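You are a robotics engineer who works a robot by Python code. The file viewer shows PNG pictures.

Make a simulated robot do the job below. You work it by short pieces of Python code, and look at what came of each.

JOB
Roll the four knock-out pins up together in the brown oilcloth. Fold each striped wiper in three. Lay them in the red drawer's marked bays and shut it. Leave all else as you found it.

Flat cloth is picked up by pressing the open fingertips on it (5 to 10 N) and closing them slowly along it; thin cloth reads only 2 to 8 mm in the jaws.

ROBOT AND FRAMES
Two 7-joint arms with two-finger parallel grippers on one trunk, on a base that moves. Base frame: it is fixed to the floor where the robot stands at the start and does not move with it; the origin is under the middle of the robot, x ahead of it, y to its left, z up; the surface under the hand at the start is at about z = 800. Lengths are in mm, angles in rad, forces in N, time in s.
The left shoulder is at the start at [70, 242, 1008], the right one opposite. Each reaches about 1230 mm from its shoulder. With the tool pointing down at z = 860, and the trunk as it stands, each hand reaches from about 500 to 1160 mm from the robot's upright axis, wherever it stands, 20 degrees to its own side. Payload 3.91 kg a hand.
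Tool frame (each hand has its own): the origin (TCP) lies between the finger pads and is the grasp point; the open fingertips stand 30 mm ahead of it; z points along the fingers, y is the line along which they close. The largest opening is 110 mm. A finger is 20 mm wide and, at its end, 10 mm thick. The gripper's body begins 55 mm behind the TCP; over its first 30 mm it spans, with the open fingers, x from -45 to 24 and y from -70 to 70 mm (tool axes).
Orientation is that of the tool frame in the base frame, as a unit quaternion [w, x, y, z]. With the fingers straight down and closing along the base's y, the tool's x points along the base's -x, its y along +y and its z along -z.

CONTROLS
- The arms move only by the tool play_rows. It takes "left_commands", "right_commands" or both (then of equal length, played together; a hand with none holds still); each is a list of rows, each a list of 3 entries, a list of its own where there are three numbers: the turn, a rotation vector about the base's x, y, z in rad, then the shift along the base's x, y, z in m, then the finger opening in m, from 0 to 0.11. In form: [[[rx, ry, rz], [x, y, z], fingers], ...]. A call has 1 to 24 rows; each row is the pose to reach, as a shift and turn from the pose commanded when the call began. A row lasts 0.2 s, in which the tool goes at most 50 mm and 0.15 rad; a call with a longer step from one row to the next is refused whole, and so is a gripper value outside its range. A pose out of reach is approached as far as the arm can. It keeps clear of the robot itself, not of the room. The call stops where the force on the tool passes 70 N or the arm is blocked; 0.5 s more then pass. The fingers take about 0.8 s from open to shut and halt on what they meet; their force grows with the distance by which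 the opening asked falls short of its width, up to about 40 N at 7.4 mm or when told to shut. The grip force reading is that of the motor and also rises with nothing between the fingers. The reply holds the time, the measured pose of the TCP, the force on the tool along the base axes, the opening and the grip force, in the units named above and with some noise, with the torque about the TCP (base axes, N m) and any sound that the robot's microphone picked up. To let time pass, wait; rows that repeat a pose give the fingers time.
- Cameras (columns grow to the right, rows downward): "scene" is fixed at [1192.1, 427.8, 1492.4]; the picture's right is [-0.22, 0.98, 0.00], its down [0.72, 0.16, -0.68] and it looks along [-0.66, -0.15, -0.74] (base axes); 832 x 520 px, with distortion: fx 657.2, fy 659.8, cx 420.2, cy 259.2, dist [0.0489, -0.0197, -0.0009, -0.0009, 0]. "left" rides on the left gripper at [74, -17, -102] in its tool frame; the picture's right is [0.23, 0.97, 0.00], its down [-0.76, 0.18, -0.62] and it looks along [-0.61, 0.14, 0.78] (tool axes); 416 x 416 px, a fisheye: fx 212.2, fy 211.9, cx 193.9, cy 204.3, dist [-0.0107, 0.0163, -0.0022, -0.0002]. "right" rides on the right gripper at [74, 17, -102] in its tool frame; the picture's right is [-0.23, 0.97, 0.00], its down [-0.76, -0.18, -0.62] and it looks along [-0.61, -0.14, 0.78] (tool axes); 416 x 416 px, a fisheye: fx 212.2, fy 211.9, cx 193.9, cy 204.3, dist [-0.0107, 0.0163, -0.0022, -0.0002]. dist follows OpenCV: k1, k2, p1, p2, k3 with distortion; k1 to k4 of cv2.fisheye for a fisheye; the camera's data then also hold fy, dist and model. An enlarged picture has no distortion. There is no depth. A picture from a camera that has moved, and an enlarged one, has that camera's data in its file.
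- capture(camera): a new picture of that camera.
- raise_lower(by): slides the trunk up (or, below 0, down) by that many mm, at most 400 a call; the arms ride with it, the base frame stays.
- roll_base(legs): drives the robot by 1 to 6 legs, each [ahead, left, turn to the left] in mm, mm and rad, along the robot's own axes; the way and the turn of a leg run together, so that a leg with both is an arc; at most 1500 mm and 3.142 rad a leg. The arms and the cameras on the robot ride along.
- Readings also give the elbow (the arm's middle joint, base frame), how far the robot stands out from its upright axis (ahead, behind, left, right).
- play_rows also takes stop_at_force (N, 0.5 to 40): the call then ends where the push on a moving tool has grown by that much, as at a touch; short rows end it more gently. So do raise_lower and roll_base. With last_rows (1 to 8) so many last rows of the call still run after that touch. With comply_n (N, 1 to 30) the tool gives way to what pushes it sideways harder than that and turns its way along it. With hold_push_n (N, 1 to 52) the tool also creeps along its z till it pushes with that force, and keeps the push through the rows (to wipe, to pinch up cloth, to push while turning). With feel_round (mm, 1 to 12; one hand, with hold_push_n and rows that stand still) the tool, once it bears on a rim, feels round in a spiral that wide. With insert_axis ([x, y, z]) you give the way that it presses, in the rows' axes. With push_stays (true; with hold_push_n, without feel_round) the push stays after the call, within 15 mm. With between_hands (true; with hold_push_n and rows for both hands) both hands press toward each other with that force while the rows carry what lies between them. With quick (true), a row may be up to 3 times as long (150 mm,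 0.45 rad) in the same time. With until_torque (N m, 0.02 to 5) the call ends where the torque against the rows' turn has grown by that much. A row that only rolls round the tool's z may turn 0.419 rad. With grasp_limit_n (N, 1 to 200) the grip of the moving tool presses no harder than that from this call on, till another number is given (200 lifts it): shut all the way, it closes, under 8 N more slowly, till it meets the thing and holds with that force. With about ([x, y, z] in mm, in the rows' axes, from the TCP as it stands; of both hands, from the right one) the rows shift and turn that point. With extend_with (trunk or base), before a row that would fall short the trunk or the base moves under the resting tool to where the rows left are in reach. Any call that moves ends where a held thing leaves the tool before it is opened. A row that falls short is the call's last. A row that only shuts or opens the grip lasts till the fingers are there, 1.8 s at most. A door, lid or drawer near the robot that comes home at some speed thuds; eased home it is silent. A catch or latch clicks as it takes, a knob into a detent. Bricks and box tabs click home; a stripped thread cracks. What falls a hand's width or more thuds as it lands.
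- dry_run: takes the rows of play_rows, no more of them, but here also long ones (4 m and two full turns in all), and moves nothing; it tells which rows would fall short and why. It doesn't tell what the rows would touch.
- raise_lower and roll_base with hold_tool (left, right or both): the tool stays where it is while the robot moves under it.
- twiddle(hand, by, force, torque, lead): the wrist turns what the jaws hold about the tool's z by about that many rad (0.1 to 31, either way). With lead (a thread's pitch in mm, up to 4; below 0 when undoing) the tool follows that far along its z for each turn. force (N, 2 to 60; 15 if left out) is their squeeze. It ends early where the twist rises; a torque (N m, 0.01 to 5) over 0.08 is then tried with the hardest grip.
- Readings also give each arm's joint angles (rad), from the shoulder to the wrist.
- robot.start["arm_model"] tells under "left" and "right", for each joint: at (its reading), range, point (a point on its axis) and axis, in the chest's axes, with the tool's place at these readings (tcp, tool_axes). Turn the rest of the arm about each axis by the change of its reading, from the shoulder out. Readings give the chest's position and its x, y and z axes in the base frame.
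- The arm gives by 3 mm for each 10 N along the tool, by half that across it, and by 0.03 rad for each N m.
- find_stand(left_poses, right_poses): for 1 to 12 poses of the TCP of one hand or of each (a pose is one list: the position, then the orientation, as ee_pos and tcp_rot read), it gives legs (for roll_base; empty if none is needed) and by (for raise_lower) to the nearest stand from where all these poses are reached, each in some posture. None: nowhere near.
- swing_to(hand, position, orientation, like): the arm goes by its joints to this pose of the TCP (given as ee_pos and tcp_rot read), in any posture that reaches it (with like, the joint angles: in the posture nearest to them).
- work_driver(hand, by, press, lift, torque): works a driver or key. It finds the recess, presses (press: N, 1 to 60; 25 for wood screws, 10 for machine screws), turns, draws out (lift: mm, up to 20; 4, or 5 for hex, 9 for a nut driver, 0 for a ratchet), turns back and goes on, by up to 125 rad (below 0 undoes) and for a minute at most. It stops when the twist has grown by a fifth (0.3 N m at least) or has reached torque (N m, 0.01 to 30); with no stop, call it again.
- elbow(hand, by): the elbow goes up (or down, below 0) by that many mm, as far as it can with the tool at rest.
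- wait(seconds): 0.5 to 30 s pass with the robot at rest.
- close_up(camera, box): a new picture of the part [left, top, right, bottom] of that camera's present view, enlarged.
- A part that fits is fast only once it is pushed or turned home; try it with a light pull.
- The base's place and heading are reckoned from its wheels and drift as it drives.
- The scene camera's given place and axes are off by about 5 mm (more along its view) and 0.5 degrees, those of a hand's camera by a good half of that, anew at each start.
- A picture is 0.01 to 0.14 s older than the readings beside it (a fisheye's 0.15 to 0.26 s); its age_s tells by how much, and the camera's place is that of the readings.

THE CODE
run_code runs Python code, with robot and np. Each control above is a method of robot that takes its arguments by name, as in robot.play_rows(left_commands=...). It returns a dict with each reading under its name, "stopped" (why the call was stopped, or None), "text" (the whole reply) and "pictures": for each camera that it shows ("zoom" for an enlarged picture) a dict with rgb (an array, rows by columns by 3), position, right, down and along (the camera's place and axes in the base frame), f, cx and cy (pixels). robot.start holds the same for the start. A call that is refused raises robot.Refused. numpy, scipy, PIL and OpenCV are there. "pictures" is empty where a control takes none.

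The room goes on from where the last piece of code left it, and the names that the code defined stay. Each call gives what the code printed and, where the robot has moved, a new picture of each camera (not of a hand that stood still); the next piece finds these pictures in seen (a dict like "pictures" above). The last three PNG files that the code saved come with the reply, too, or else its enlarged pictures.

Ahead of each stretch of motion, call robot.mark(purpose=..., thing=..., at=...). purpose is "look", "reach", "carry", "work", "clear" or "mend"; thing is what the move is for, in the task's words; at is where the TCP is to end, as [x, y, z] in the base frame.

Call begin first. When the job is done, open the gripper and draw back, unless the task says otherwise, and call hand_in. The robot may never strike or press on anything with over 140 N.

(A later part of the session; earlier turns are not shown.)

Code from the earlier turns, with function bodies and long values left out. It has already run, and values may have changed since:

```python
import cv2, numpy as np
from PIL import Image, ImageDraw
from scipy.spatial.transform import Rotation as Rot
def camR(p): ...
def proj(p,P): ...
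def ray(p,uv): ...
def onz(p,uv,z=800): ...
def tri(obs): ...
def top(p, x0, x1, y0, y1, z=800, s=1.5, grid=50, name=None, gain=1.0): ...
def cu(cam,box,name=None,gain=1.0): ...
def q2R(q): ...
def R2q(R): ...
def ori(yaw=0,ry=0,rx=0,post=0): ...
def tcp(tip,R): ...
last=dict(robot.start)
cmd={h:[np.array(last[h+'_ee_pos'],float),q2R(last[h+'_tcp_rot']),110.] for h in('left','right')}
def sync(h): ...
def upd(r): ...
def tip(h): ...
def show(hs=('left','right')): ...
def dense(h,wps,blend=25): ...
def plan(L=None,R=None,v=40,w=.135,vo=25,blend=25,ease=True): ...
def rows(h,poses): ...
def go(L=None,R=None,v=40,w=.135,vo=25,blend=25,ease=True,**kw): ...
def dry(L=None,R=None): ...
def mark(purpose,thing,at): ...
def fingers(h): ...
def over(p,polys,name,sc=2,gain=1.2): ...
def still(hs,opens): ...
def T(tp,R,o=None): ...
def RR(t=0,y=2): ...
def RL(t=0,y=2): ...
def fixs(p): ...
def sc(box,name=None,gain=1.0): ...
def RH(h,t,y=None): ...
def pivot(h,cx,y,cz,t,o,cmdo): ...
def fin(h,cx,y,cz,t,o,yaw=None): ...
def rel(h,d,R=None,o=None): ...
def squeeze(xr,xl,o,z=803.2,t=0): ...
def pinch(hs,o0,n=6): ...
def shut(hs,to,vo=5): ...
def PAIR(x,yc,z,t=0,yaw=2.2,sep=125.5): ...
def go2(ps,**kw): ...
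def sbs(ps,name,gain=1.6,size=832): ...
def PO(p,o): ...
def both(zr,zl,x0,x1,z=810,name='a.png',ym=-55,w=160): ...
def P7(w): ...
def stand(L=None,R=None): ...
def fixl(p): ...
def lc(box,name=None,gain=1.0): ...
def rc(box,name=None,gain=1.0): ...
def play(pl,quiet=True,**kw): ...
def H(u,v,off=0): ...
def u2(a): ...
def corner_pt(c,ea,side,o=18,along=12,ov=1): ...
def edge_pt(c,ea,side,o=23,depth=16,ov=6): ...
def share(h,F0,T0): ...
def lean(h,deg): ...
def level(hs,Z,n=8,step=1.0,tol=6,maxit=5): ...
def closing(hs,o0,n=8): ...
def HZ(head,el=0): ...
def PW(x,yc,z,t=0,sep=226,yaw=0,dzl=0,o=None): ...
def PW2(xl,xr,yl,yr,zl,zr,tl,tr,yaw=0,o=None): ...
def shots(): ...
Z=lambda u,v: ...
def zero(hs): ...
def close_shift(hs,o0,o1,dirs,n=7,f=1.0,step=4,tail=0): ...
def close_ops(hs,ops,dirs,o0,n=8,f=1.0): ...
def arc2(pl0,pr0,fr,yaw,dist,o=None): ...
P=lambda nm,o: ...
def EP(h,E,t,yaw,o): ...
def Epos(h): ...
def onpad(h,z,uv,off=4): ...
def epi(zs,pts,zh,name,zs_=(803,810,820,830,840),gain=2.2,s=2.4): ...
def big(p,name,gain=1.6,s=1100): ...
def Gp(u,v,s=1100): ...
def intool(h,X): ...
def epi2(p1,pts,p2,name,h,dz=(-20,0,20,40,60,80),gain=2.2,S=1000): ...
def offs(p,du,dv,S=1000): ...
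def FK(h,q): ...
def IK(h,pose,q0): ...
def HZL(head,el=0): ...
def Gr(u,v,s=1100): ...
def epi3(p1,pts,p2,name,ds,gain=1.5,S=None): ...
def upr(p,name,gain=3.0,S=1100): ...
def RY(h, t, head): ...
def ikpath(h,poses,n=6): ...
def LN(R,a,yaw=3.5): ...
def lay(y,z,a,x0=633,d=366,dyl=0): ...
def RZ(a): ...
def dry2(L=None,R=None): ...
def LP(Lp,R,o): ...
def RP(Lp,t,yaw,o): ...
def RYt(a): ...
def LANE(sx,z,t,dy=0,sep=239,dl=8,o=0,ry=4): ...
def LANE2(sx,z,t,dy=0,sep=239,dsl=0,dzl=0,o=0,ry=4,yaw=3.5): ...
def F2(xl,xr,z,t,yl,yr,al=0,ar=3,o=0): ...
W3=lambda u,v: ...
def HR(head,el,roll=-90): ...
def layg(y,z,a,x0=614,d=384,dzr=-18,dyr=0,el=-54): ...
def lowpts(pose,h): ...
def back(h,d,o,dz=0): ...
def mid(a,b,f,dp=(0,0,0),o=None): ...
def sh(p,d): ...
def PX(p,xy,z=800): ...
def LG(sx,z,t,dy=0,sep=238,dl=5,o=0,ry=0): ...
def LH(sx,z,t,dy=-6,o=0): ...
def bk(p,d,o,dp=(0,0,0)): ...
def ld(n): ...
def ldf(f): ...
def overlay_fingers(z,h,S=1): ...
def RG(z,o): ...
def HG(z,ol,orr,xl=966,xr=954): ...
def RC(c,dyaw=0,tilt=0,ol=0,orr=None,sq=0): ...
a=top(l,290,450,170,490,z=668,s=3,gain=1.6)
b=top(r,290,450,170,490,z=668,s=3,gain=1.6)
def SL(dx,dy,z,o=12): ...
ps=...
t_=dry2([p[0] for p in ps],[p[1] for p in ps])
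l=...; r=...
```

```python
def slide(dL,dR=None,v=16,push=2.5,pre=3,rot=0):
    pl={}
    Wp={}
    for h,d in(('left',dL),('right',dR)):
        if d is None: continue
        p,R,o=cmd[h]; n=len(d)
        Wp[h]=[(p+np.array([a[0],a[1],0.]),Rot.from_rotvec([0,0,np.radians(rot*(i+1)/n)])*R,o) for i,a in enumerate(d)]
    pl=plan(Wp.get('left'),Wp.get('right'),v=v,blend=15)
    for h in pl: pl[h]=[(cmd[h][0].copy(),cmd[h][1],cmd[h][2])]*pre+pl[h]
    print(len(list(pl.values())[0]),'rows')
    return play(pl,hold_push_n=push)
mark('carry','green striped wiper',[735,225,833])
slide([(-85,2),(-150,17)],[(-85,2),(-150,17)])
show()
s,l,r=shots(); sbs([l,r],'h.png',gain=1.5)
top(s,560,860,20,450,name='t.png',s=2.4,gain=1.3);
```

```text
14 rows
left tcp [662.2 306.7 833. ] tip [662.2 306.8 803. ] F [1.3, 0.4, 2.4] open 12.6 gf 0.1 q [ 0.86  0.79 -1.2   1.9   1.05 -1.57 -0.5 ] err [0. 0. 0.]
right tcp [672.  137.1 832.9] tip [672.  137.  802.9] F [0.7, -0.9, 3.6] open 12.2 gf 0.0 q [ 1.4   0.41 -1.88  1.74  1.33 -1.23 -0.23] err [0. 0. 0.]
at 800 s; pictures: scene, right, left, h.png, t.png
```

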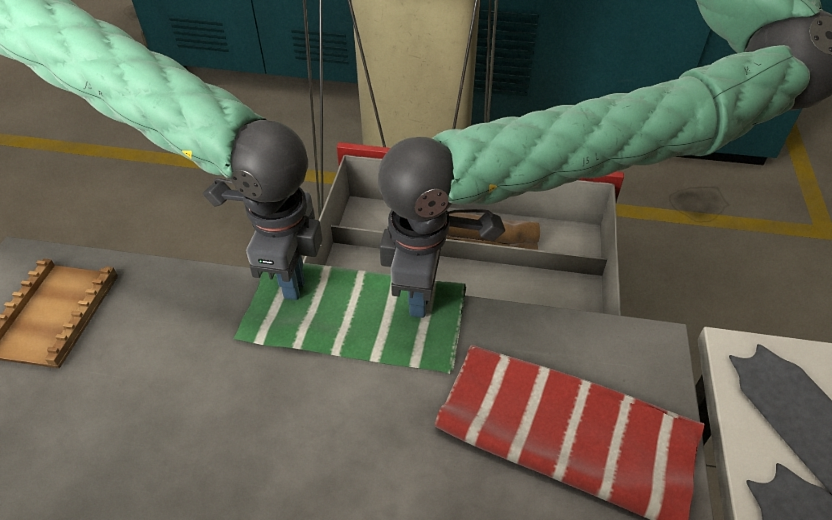

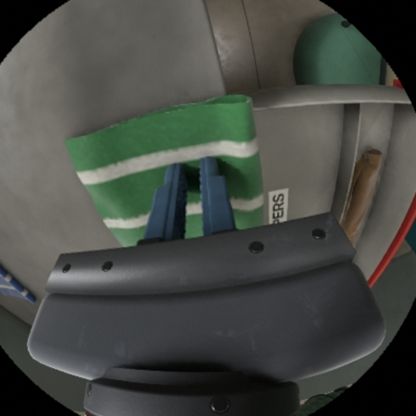

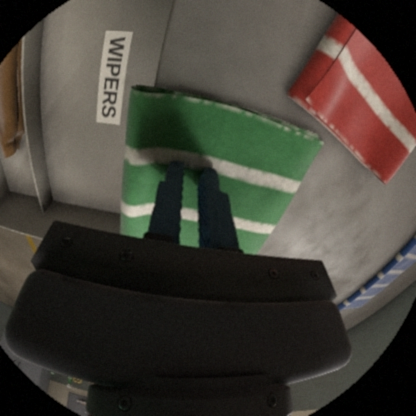

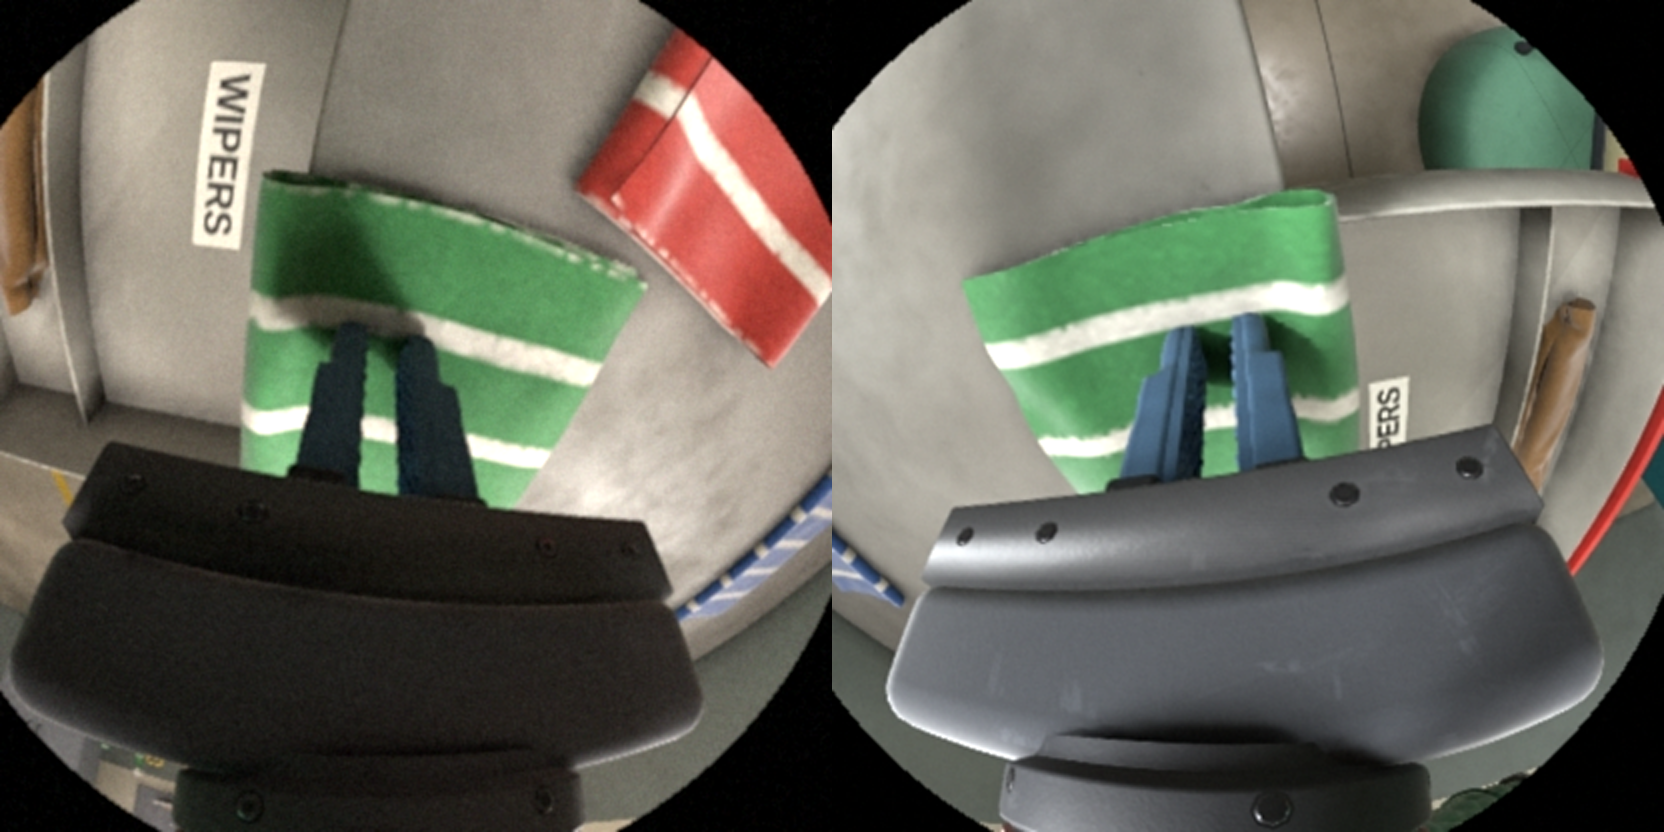

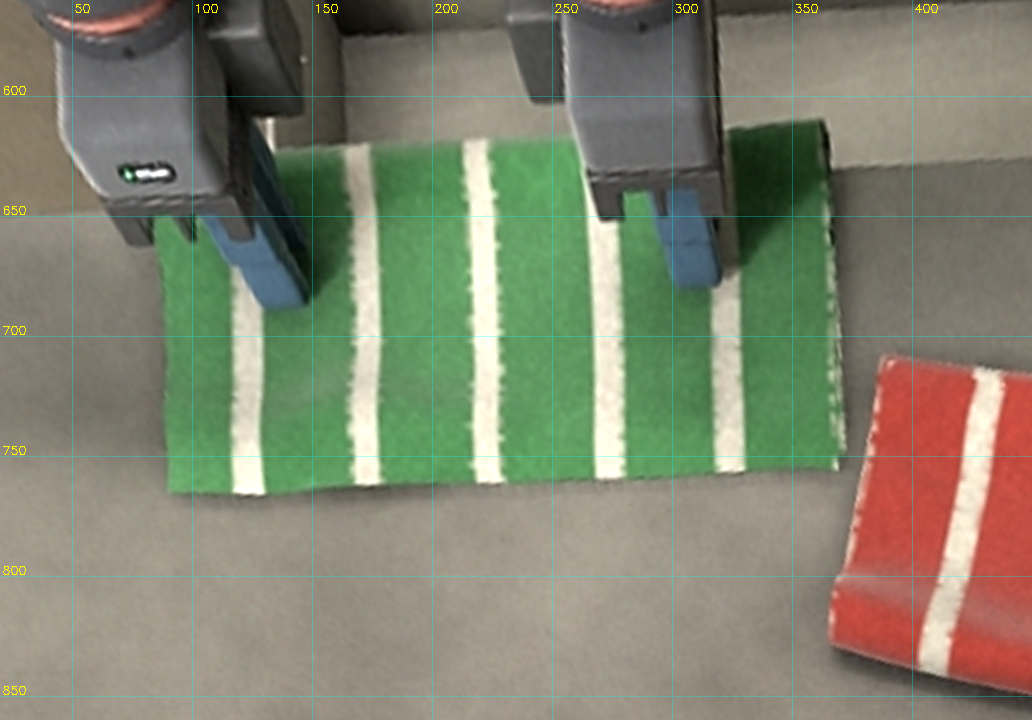

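```python
slide([(-11,0)],[(-11,0)],v=6,pre=0)
s,l,r=shots(); sbs([l,r],'h.png',gain=1.5)
xe=lambda y:636-(y-200)*.0645
yl,yr=303,145
pl=tip('left'); pr=tip('right')
Lp_=[T(pl+[-2,0,22],RL(0,3.5),14),T([615,yl,850],RL(-35,1),28),EP('left',[xe(yl)-48,yl,845],-66,-2,44),EP('left',[xe(yl)-42,yl,826],-72,-2,44)]
Rp_=[T(pr+[-2,0,22],RR(0,3.5),14),T([625,yr,850],RR(-35,4),28),EP('right',[xe(yr)-48,yr,845],-66,4,44),EP('right',[xe(yr)-42,yr,826],-72,4,44)]
t_=dry2(Lp_,Rp_); print(t_)
for a,b in zip(Lp_,Rp_): print(lowpts(a,'left')[:2],lowpts(b,'right')[:2])
if 'every row' in t_:
    mark('reach','green striped wiper',Lp_[-1][0])
    go(L=Lp_,R=Rp_,v=[14,28,28,14],blend=10)
    show()
    s,l,r=shots()
    top(s,560,860,20,450,name='t.png',s=2.4,gain=1.3);
    zl=lc([120,70,270,230]); zr=rc([120,65,270,225]); sbs([zl,zr],'a.png',1.5,800)
```

```text
2 rows
every row is in reach
[[631.0, 316.0, 825.0], [665.0, 318.0, 825.0]] [[677.0, 128.0, 825.0], [643.0, 126.0, 825.0]]
[[595.0, 313.0, 836.0], [596.0, 293.0, 836.0]] [[606.0, 134.0, 836.0], [605.0, 154.0, 836.0]]
[[467.0, 331.0, 796.0], [465.0, 262.0, 796.0]] [[474.0, 182.0, 796.0], [478.0, 113.0, 796.0]]
[[477.0, 262.0, 765.0], [479.0, 331.0, 765.0]] [[485.0, 182.0, 765.0], [490.0, 113.0, 765.0]]
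left tcp [553.1 304.2 814.4] tip [581.6 303.1 805. ] F [0.5, 0.5, 1.0] open 44.4 gf 0.1 q [ 0.47  0.95 -1.36  2.21 -0.66 -1.2   0.09] err [ 1.1 -0.   0.1]
right tcp [562.  142.7 813.9] tip [590.4 144.8 804.4] F [0.9, -0.4, 0.5] open 44.0 gf 0.1 q [ 1.2   0.36 -2.16  2.06 -0.29 -1.72  0.49] err [-0.3  0.2 -0.4]
at 805 s; pictures: scene, right, left, h.png, t.png, a.png
```

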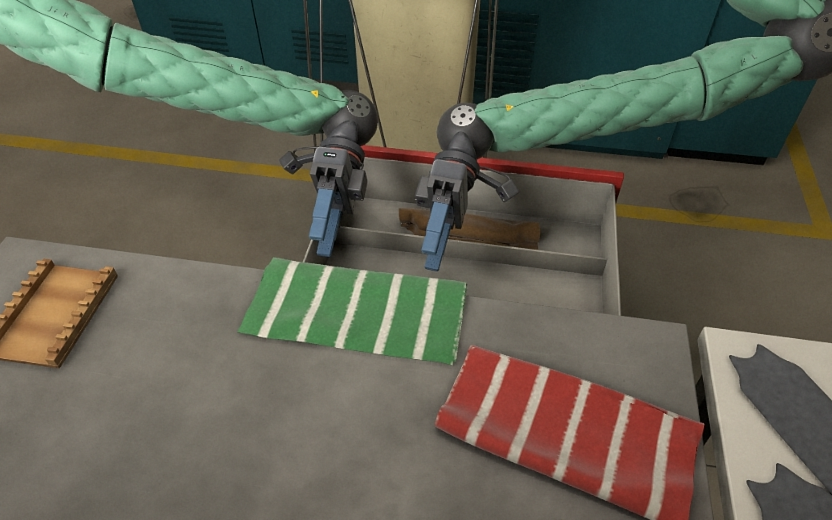

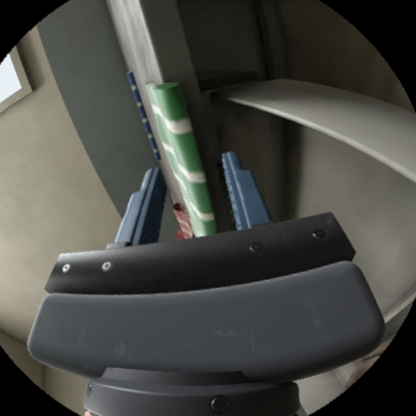

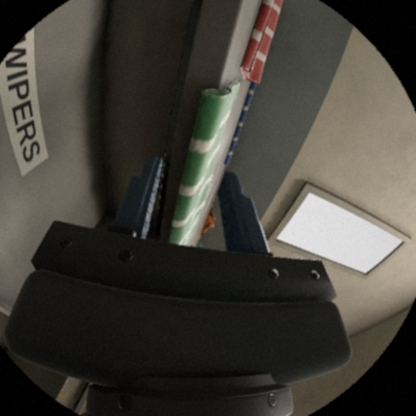

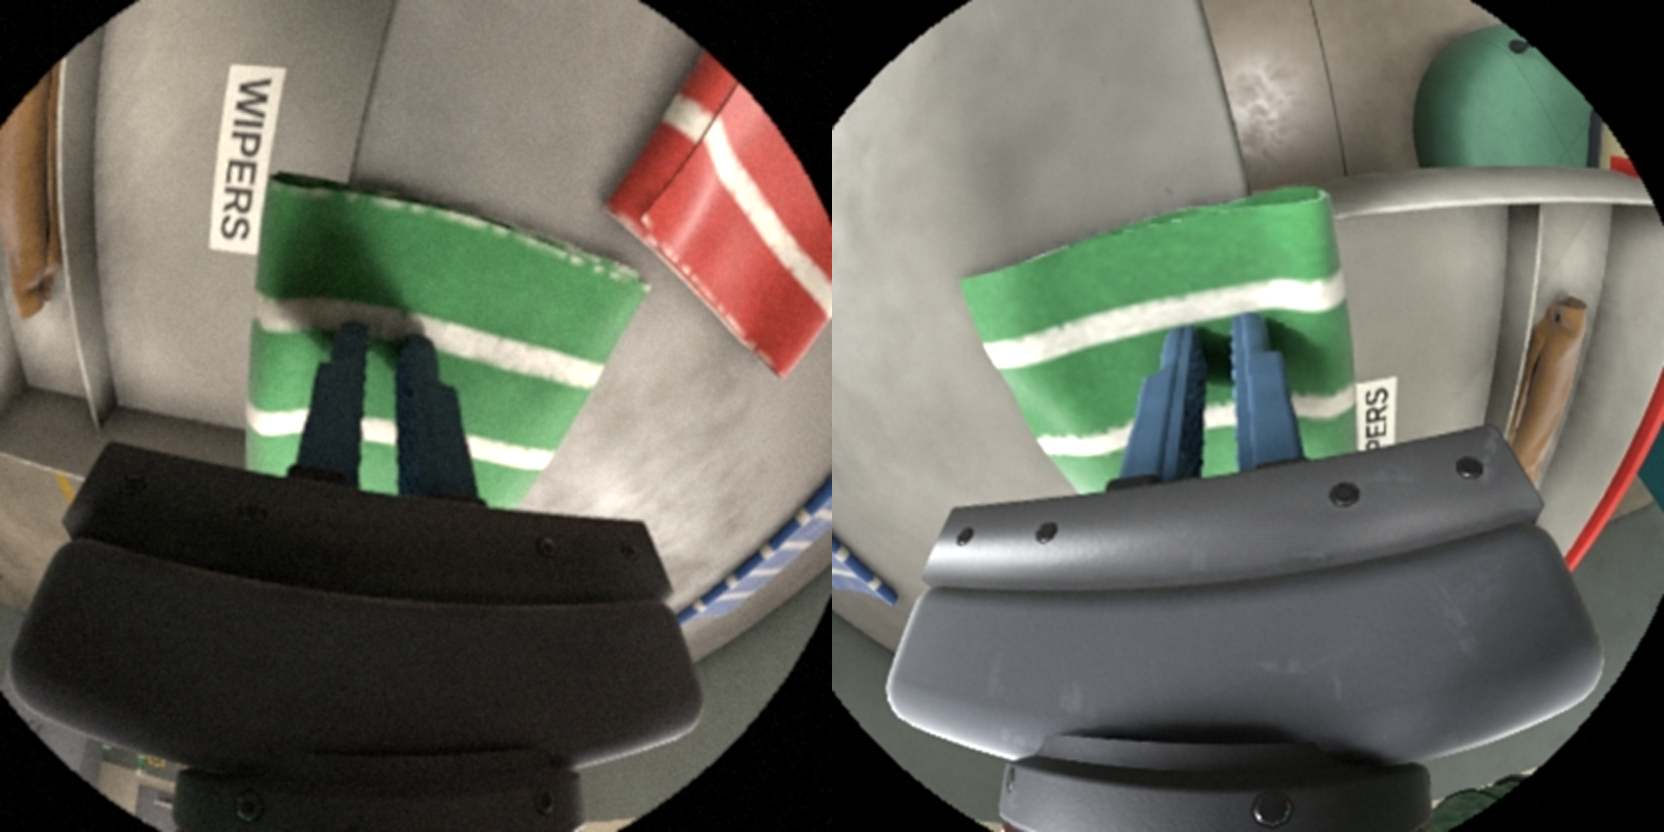

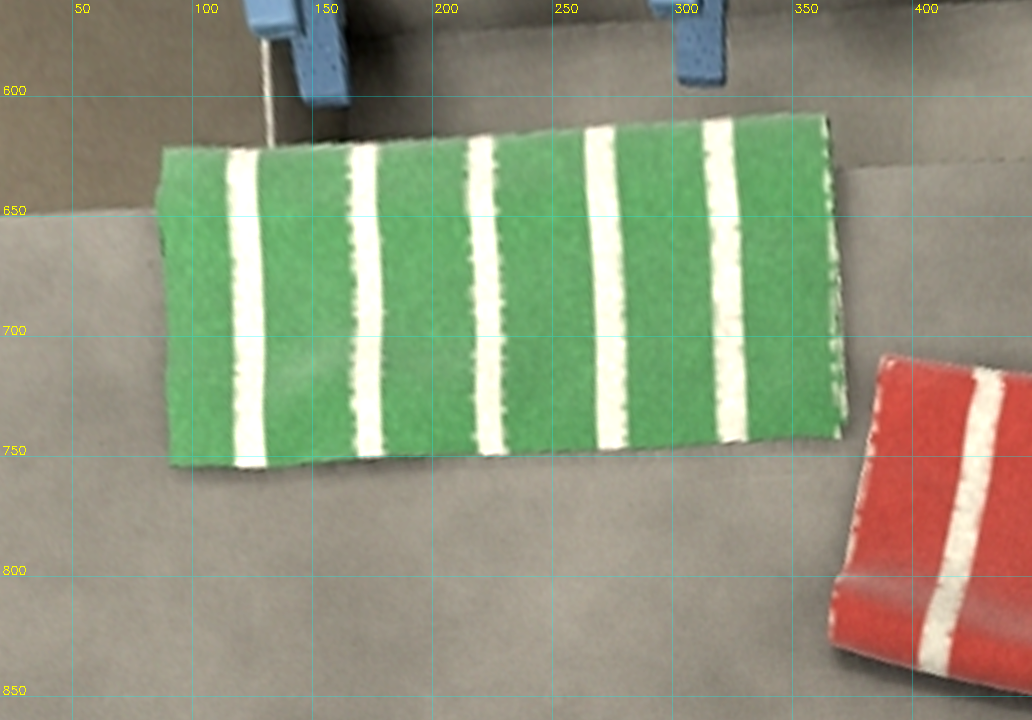

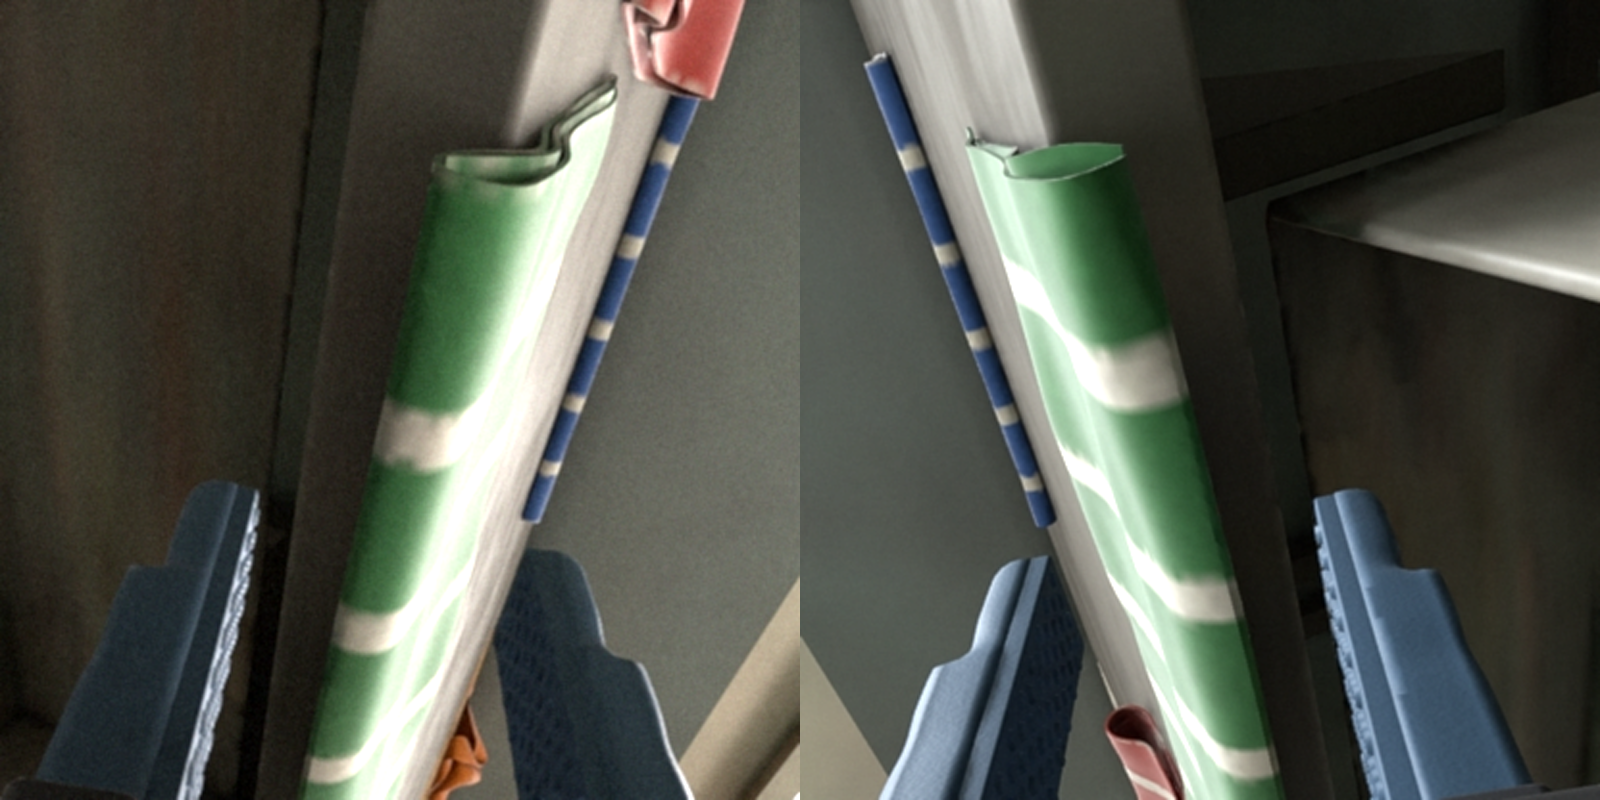

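```python
yl,yr=302,148
La=[EP('left',[xe(yl)-28,yl,815],-72,-2,42),EP('left',[xe(yl)-3,yl,812],-72,-2,40)]
Ra=[EP('right',[xe(yr)-28,yr,815],-72,4,42),EP('right',[xe(yr)-2,yr,812],-72,4,40)]
mark('reach','green striped wiper',La[-1][0])
go(L=La,R=Ra,v=12,blend=8)
a=lc([120,90,270,240]); b=rc([120,85,270,235])
show()
if not last['stopped']:
    go(L=[EP('left',[xe(yl)-3,yl,807],-72,-2,0)],R=[EP('right',[xe(yr)-2,yr,807],-72,4,0)],v=12,vo=10,ease=False)
    show()
    s,l,r=shots(); c=lc([120,90,270,240]); d=rc([120,85,270,235])
    sbs([a,b],'a.png',1.4,600); sbs([c,d],'b.png',1.4,600)
    top(s,560,800,40,420,name='t.png',s=2.6,gain=1.3);
```

```text
left tcp [592.7 302.6 802.3] tip [621.2 301.5 792.8] F [0.7, 0.5, 0.4] open 41.4 gf 0.0 q [ 0.49  0.92 -1.34  2.13 -0.63 -1.15  0.08] err [ 1.  -0.6  0.1]
right tcp [602.2 145.4 801.2] tip [630.7 147.6 792. ] F [1.0, -0.4, 0.9] open 41.1 gf 0.1 q [ 1.21  0.36 -2.15  1.98 -0.28 -1.64  0.5 ] err [-0.5 -0.2 -1. ]
left tcp [599.1 302.7 816.2] tip [627.6 301.6 806.9] F [0.5, 0.2, 0.8] open 3.7 gf 8.1 q [ 0.51  0.92 -1.33  2.14 -0.61 -1.15  0.07] err [ 1.2 -0.3 -0.1]
right tcp [608.6 145.7 815.6] tip [637.  147.8 806.2] F [0.9, -0.2, 0.7] open 7.4 gf 33.5 q [ 1.22  0.37 -2.13  1.99 -0.26 -1.63  0.48] err [-0.3 -0.3 -0.7]
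at 807 s; pictures: scene, right, left, a.png, b.png, t.png
```

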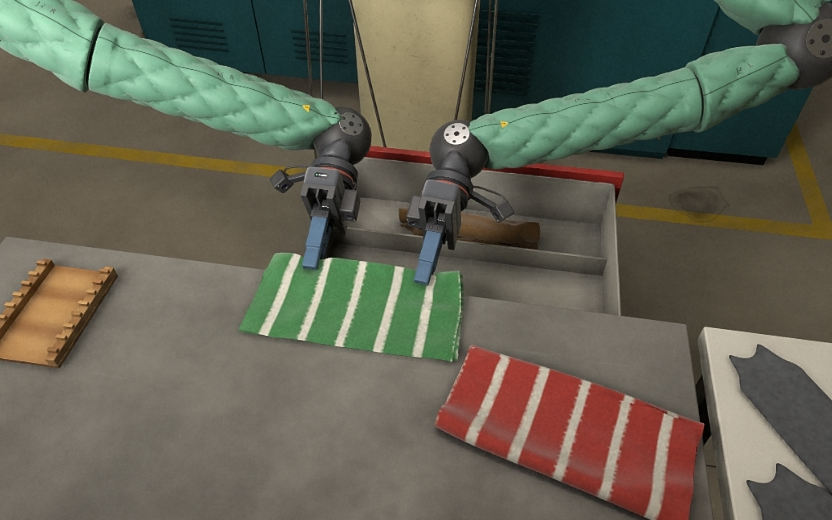

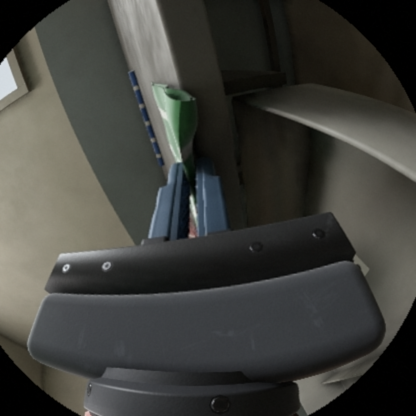

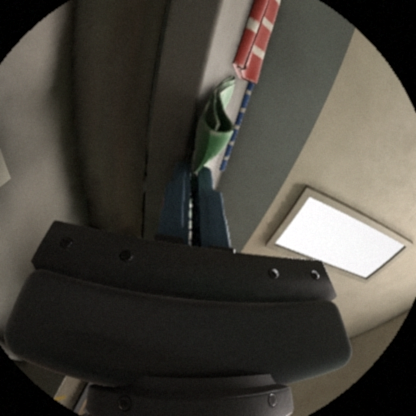

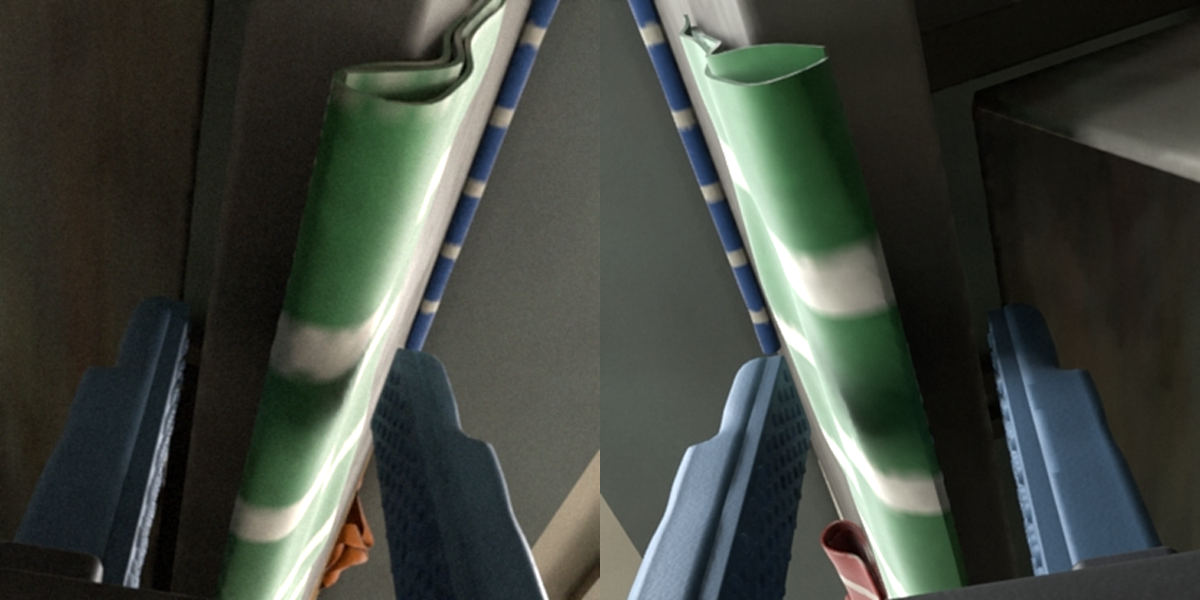

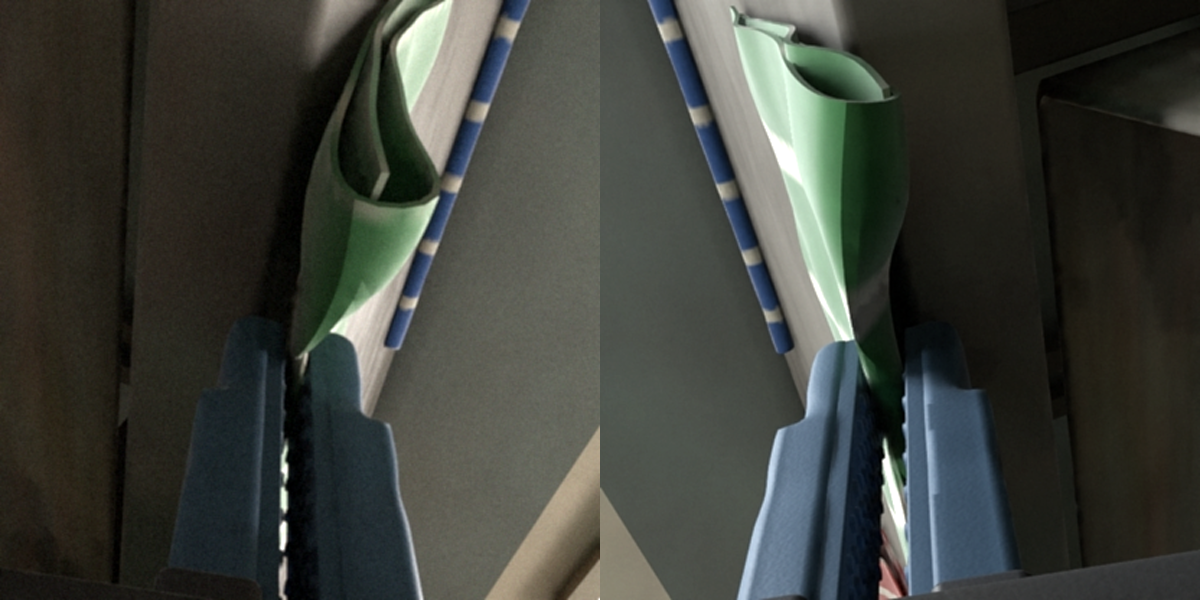

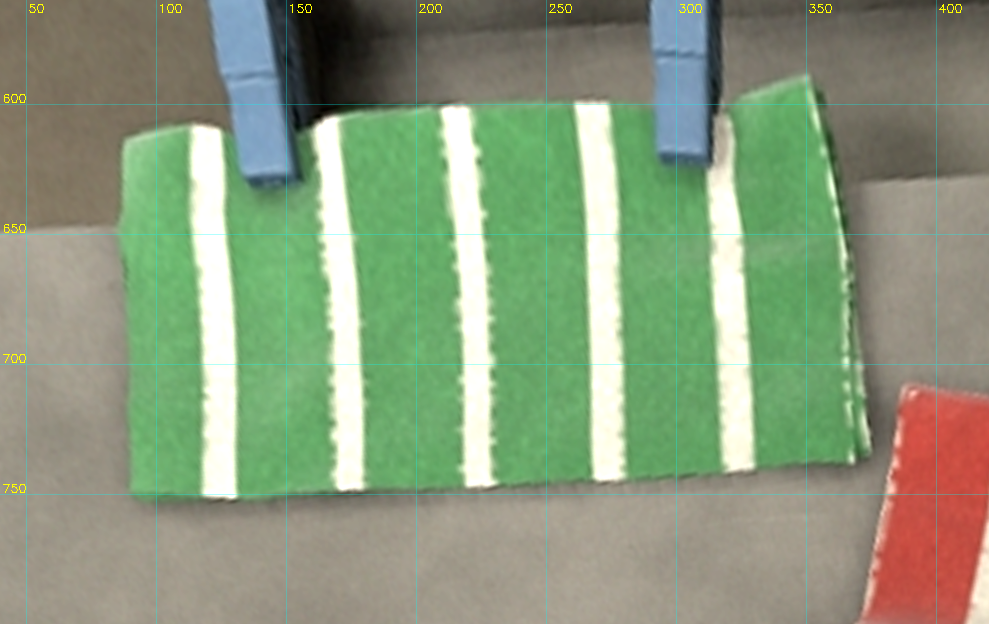

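```python
def PK(sx,z,t,dy,o=0,sep=154.5,ry=-5): return LANE(sx,z-800,t,dy,sep,0,o,ry)
print(np.degrees((PK(-2,807,-72,25)[0][1].inv()*cmd['left'][1]).magnitude()))
pl=[PK(-8,835,-64,25),PK(-16,885,-48,25),PK(-28,925,-36,28),PK(-42,915,-33,75),PK(-45,850,-33,125),PK(-45,795,-33,132)]
pl2=[PK(-66,762,-33,132),PK(-110,718,-33,132),PK(-146,686,-33,132),PK(-162,672,-33,132)]
t_=dry2([p[0] for p in pl+pl2],[p[1] for p in pl+pl2]); print(t_)
print(lowpts(pl2[-1][0],'left'),lowpts(pl2[-1][1],'right'))
if 'every row' in t_:
    mark('carry','green striped wiper',pl2[-1][0][0])
    go2(pl,v=[12,18,18,18,20,16],w=.09,blend=15)
    show()
    s,l,r=shots(); sbs([l,r],'h.png',gain=1.6); sc([330,180,630,367],'b.png',1.5);
```

```text
1.714659992397885
every row is in reach
[[453.0, 408.0, 666.0], [453.0, 388.0, 667.0], [470.0, 409.0, 677.0]] [[463.0, 234.0, 667.0], [462.0, 254.0, 667.0], [479.0, 255.0, 677.0]]
left tcp [562.4 407.5 819.2] tip [578.7 405.8 794. ] F [0.5, -1.6, 0.4] open 3.7 gf 7.8 q [ 0.63  1.16 -1.26  2.24  0.39 -1.08 -0.25] err [ 0.5 -0.2 -0.9]
right tcp [570.8 251.  818.8] tip [587.1 252.2 793.7] F [-0.1, 1.3, 0.0] open 3.3 gf 40.1 q [ 1.24  0.24 -1.91  1.95  0.53 -1.46  0.29] err [-0.6  0.1 -1.4]
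at 813 s; pictures: scene, right, left, h.png, b.png
```

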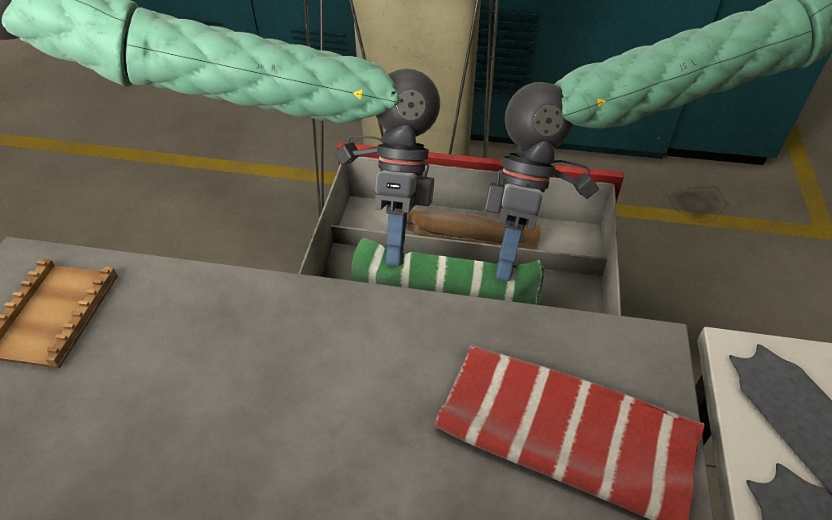

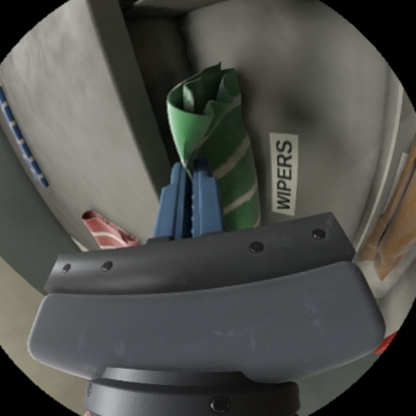

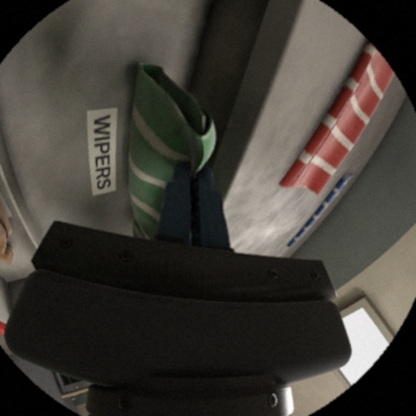

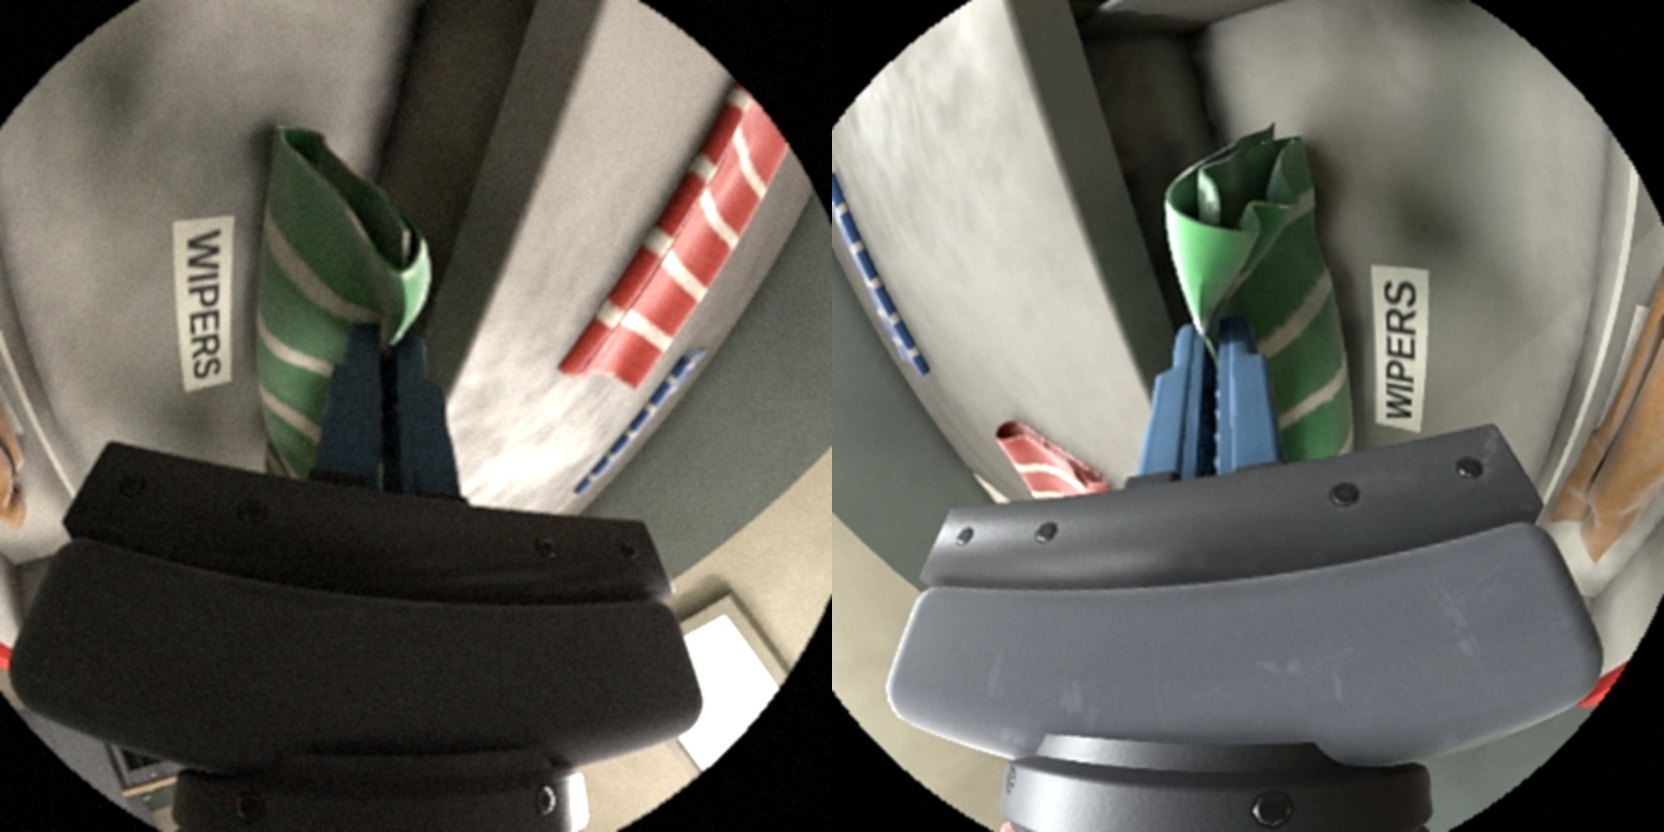

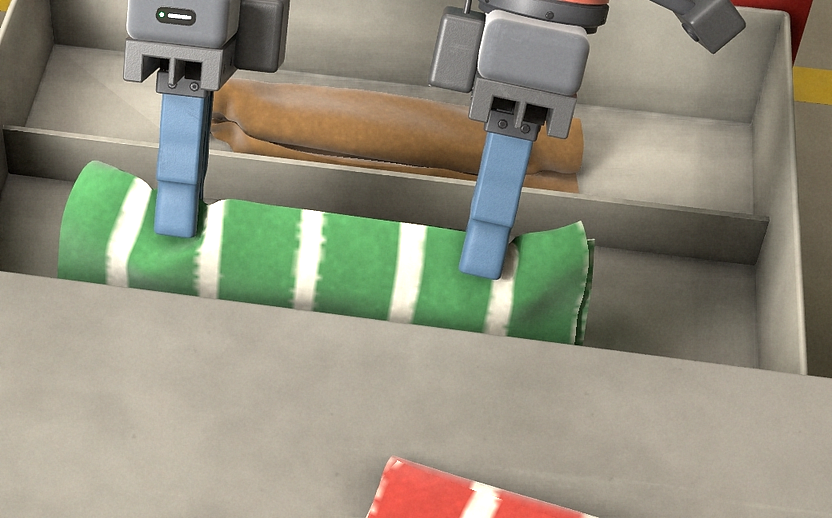

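```python
def PK(sx,z,t,dy,o=0,sep=153,ry=-5): return LANE(sx,z-800,t,dy,sep,0,o,ry)
pl2=[PK(-50,778,-33,132),PK(-70,760,-33,132),PK(-110,719,-33,132),PK(-146,688,-33,132),PK(-162,673,-33,132)]
mark('carry','green striped wiper',pl2[-1][0][0])
go2(pl2,v=[10,12,14,14,10],blend=10)
show()
s,l,r=shots(); sbs([l,r],'h.png',gain=1.6); sc([330,180,630,367],'b.png',1.5);
```

```text
left tcp [445.7 399.8 698.3] tip [462.  398.1 673.2] F [0.5, 0.2, 1.2] open 3.7 gf 7.9 q [ 0.39  1.14 -1.35  2.21  0.02 -1.01 -0.05] err [ 0.5 -0.   0.2]
right tcp [454.  244.7 697.3] tip [470.3 245.9 672.2] F [0.4, 0.1, 1.2] open 3.3 gf 40.0 q [ 1.06  0.19 -2.06  1.93  0.32 -1.5   0.45] err [-0.6  0.2 -0.9]
at 816 s; pictures: scene, right, left, h.png, b.png
```

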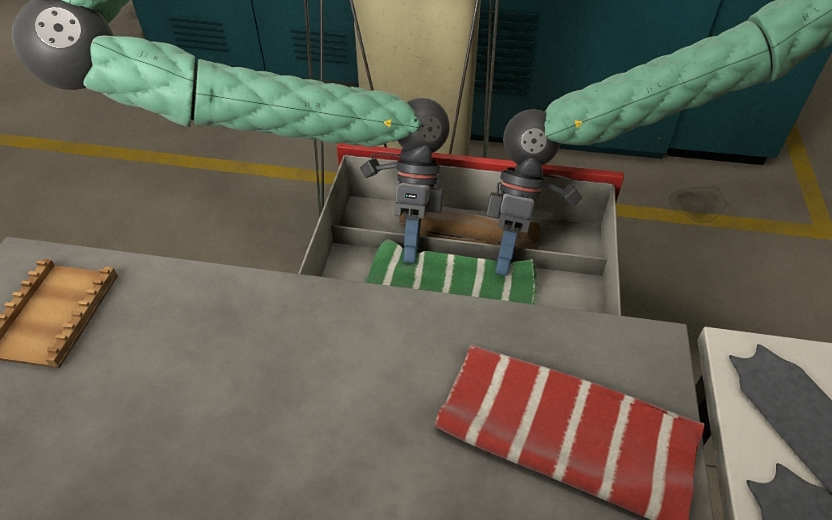

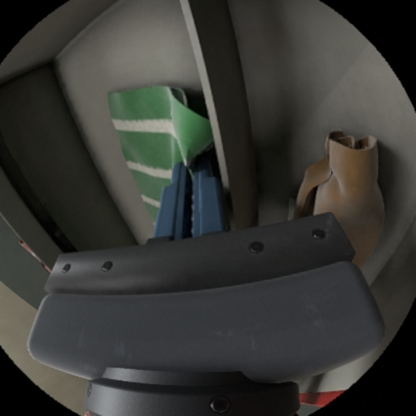

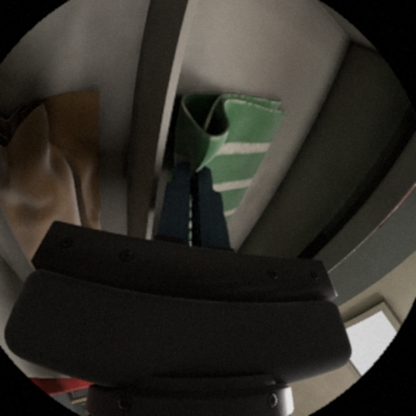

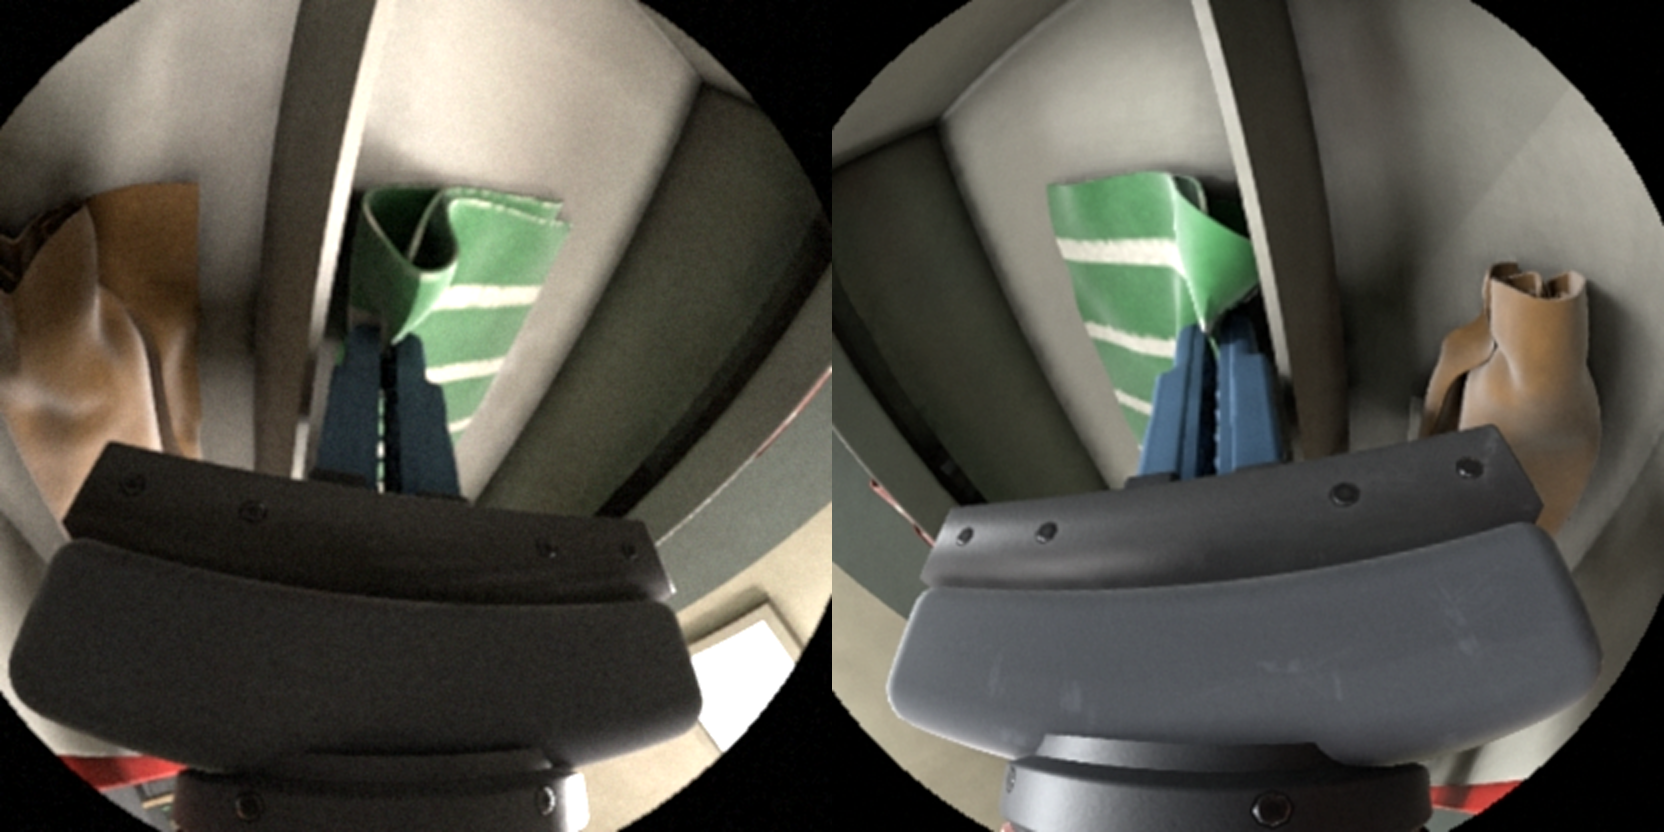

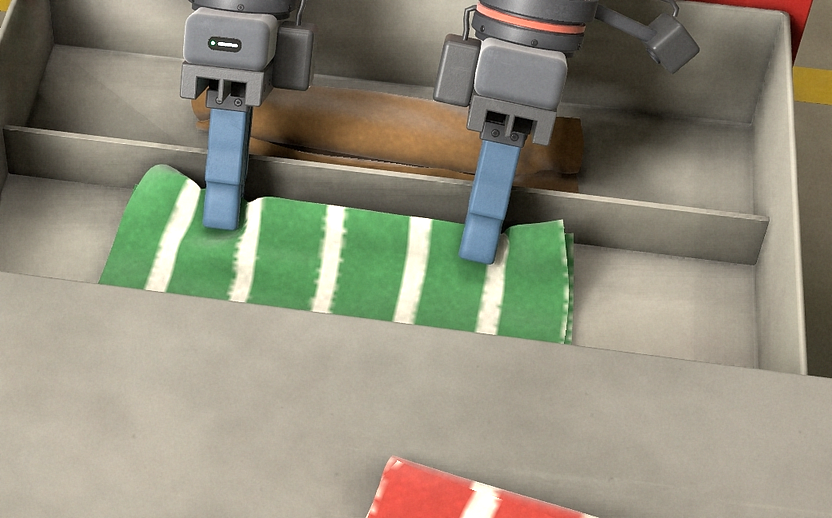

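```python
a=PK(-162,675,-33,132,16); 
b=(bk(a[0],36,18,(-2,0,0)),bk(a[1],36,18,(-2,0,0)))
c=PK(-150,775,-25,135,14)
mark('clear','green striped wiper',c[0][0])
go2([a,b,c],v=[6,12,24],vo=6,blend=4)
show()
s,l,r=shots(); sbs([l,r],'h.png',gain=1.6); sc([330,180,630,367],'b.png',1.5);
a=top(l,400,680,120,520,z=662,s=2,gain=1.6); b=top(r,400,680,120,520,z=662,s=2,gain=1.6)
Image.fromarray(np.hstack([a,b])).save('a.png')
```

```text
left tcp [460.7 403.8 801.7] tip [473.5 401.9 774.6] F [0.6, 0.6, 0.3] open 14.8 gf 0.1 q [ 0.53  1.22 -1.29  2.36  0.4  -1.13 -0.21] err [ 0.1  0.  -0.4]
right tcp [469.5 248.6 801.5] tip [482.  249.5 774.3] F [0.0, -0.7, -0.2] open 13.3 gf 0.0 q [ 1.17  0.23 -1.92  2.05  0.6  -1.54  0.36] err [-0.6  0.1 -0.7]
at 819 s; pictures: scene, right, left, h.png, b.png, a.png
```

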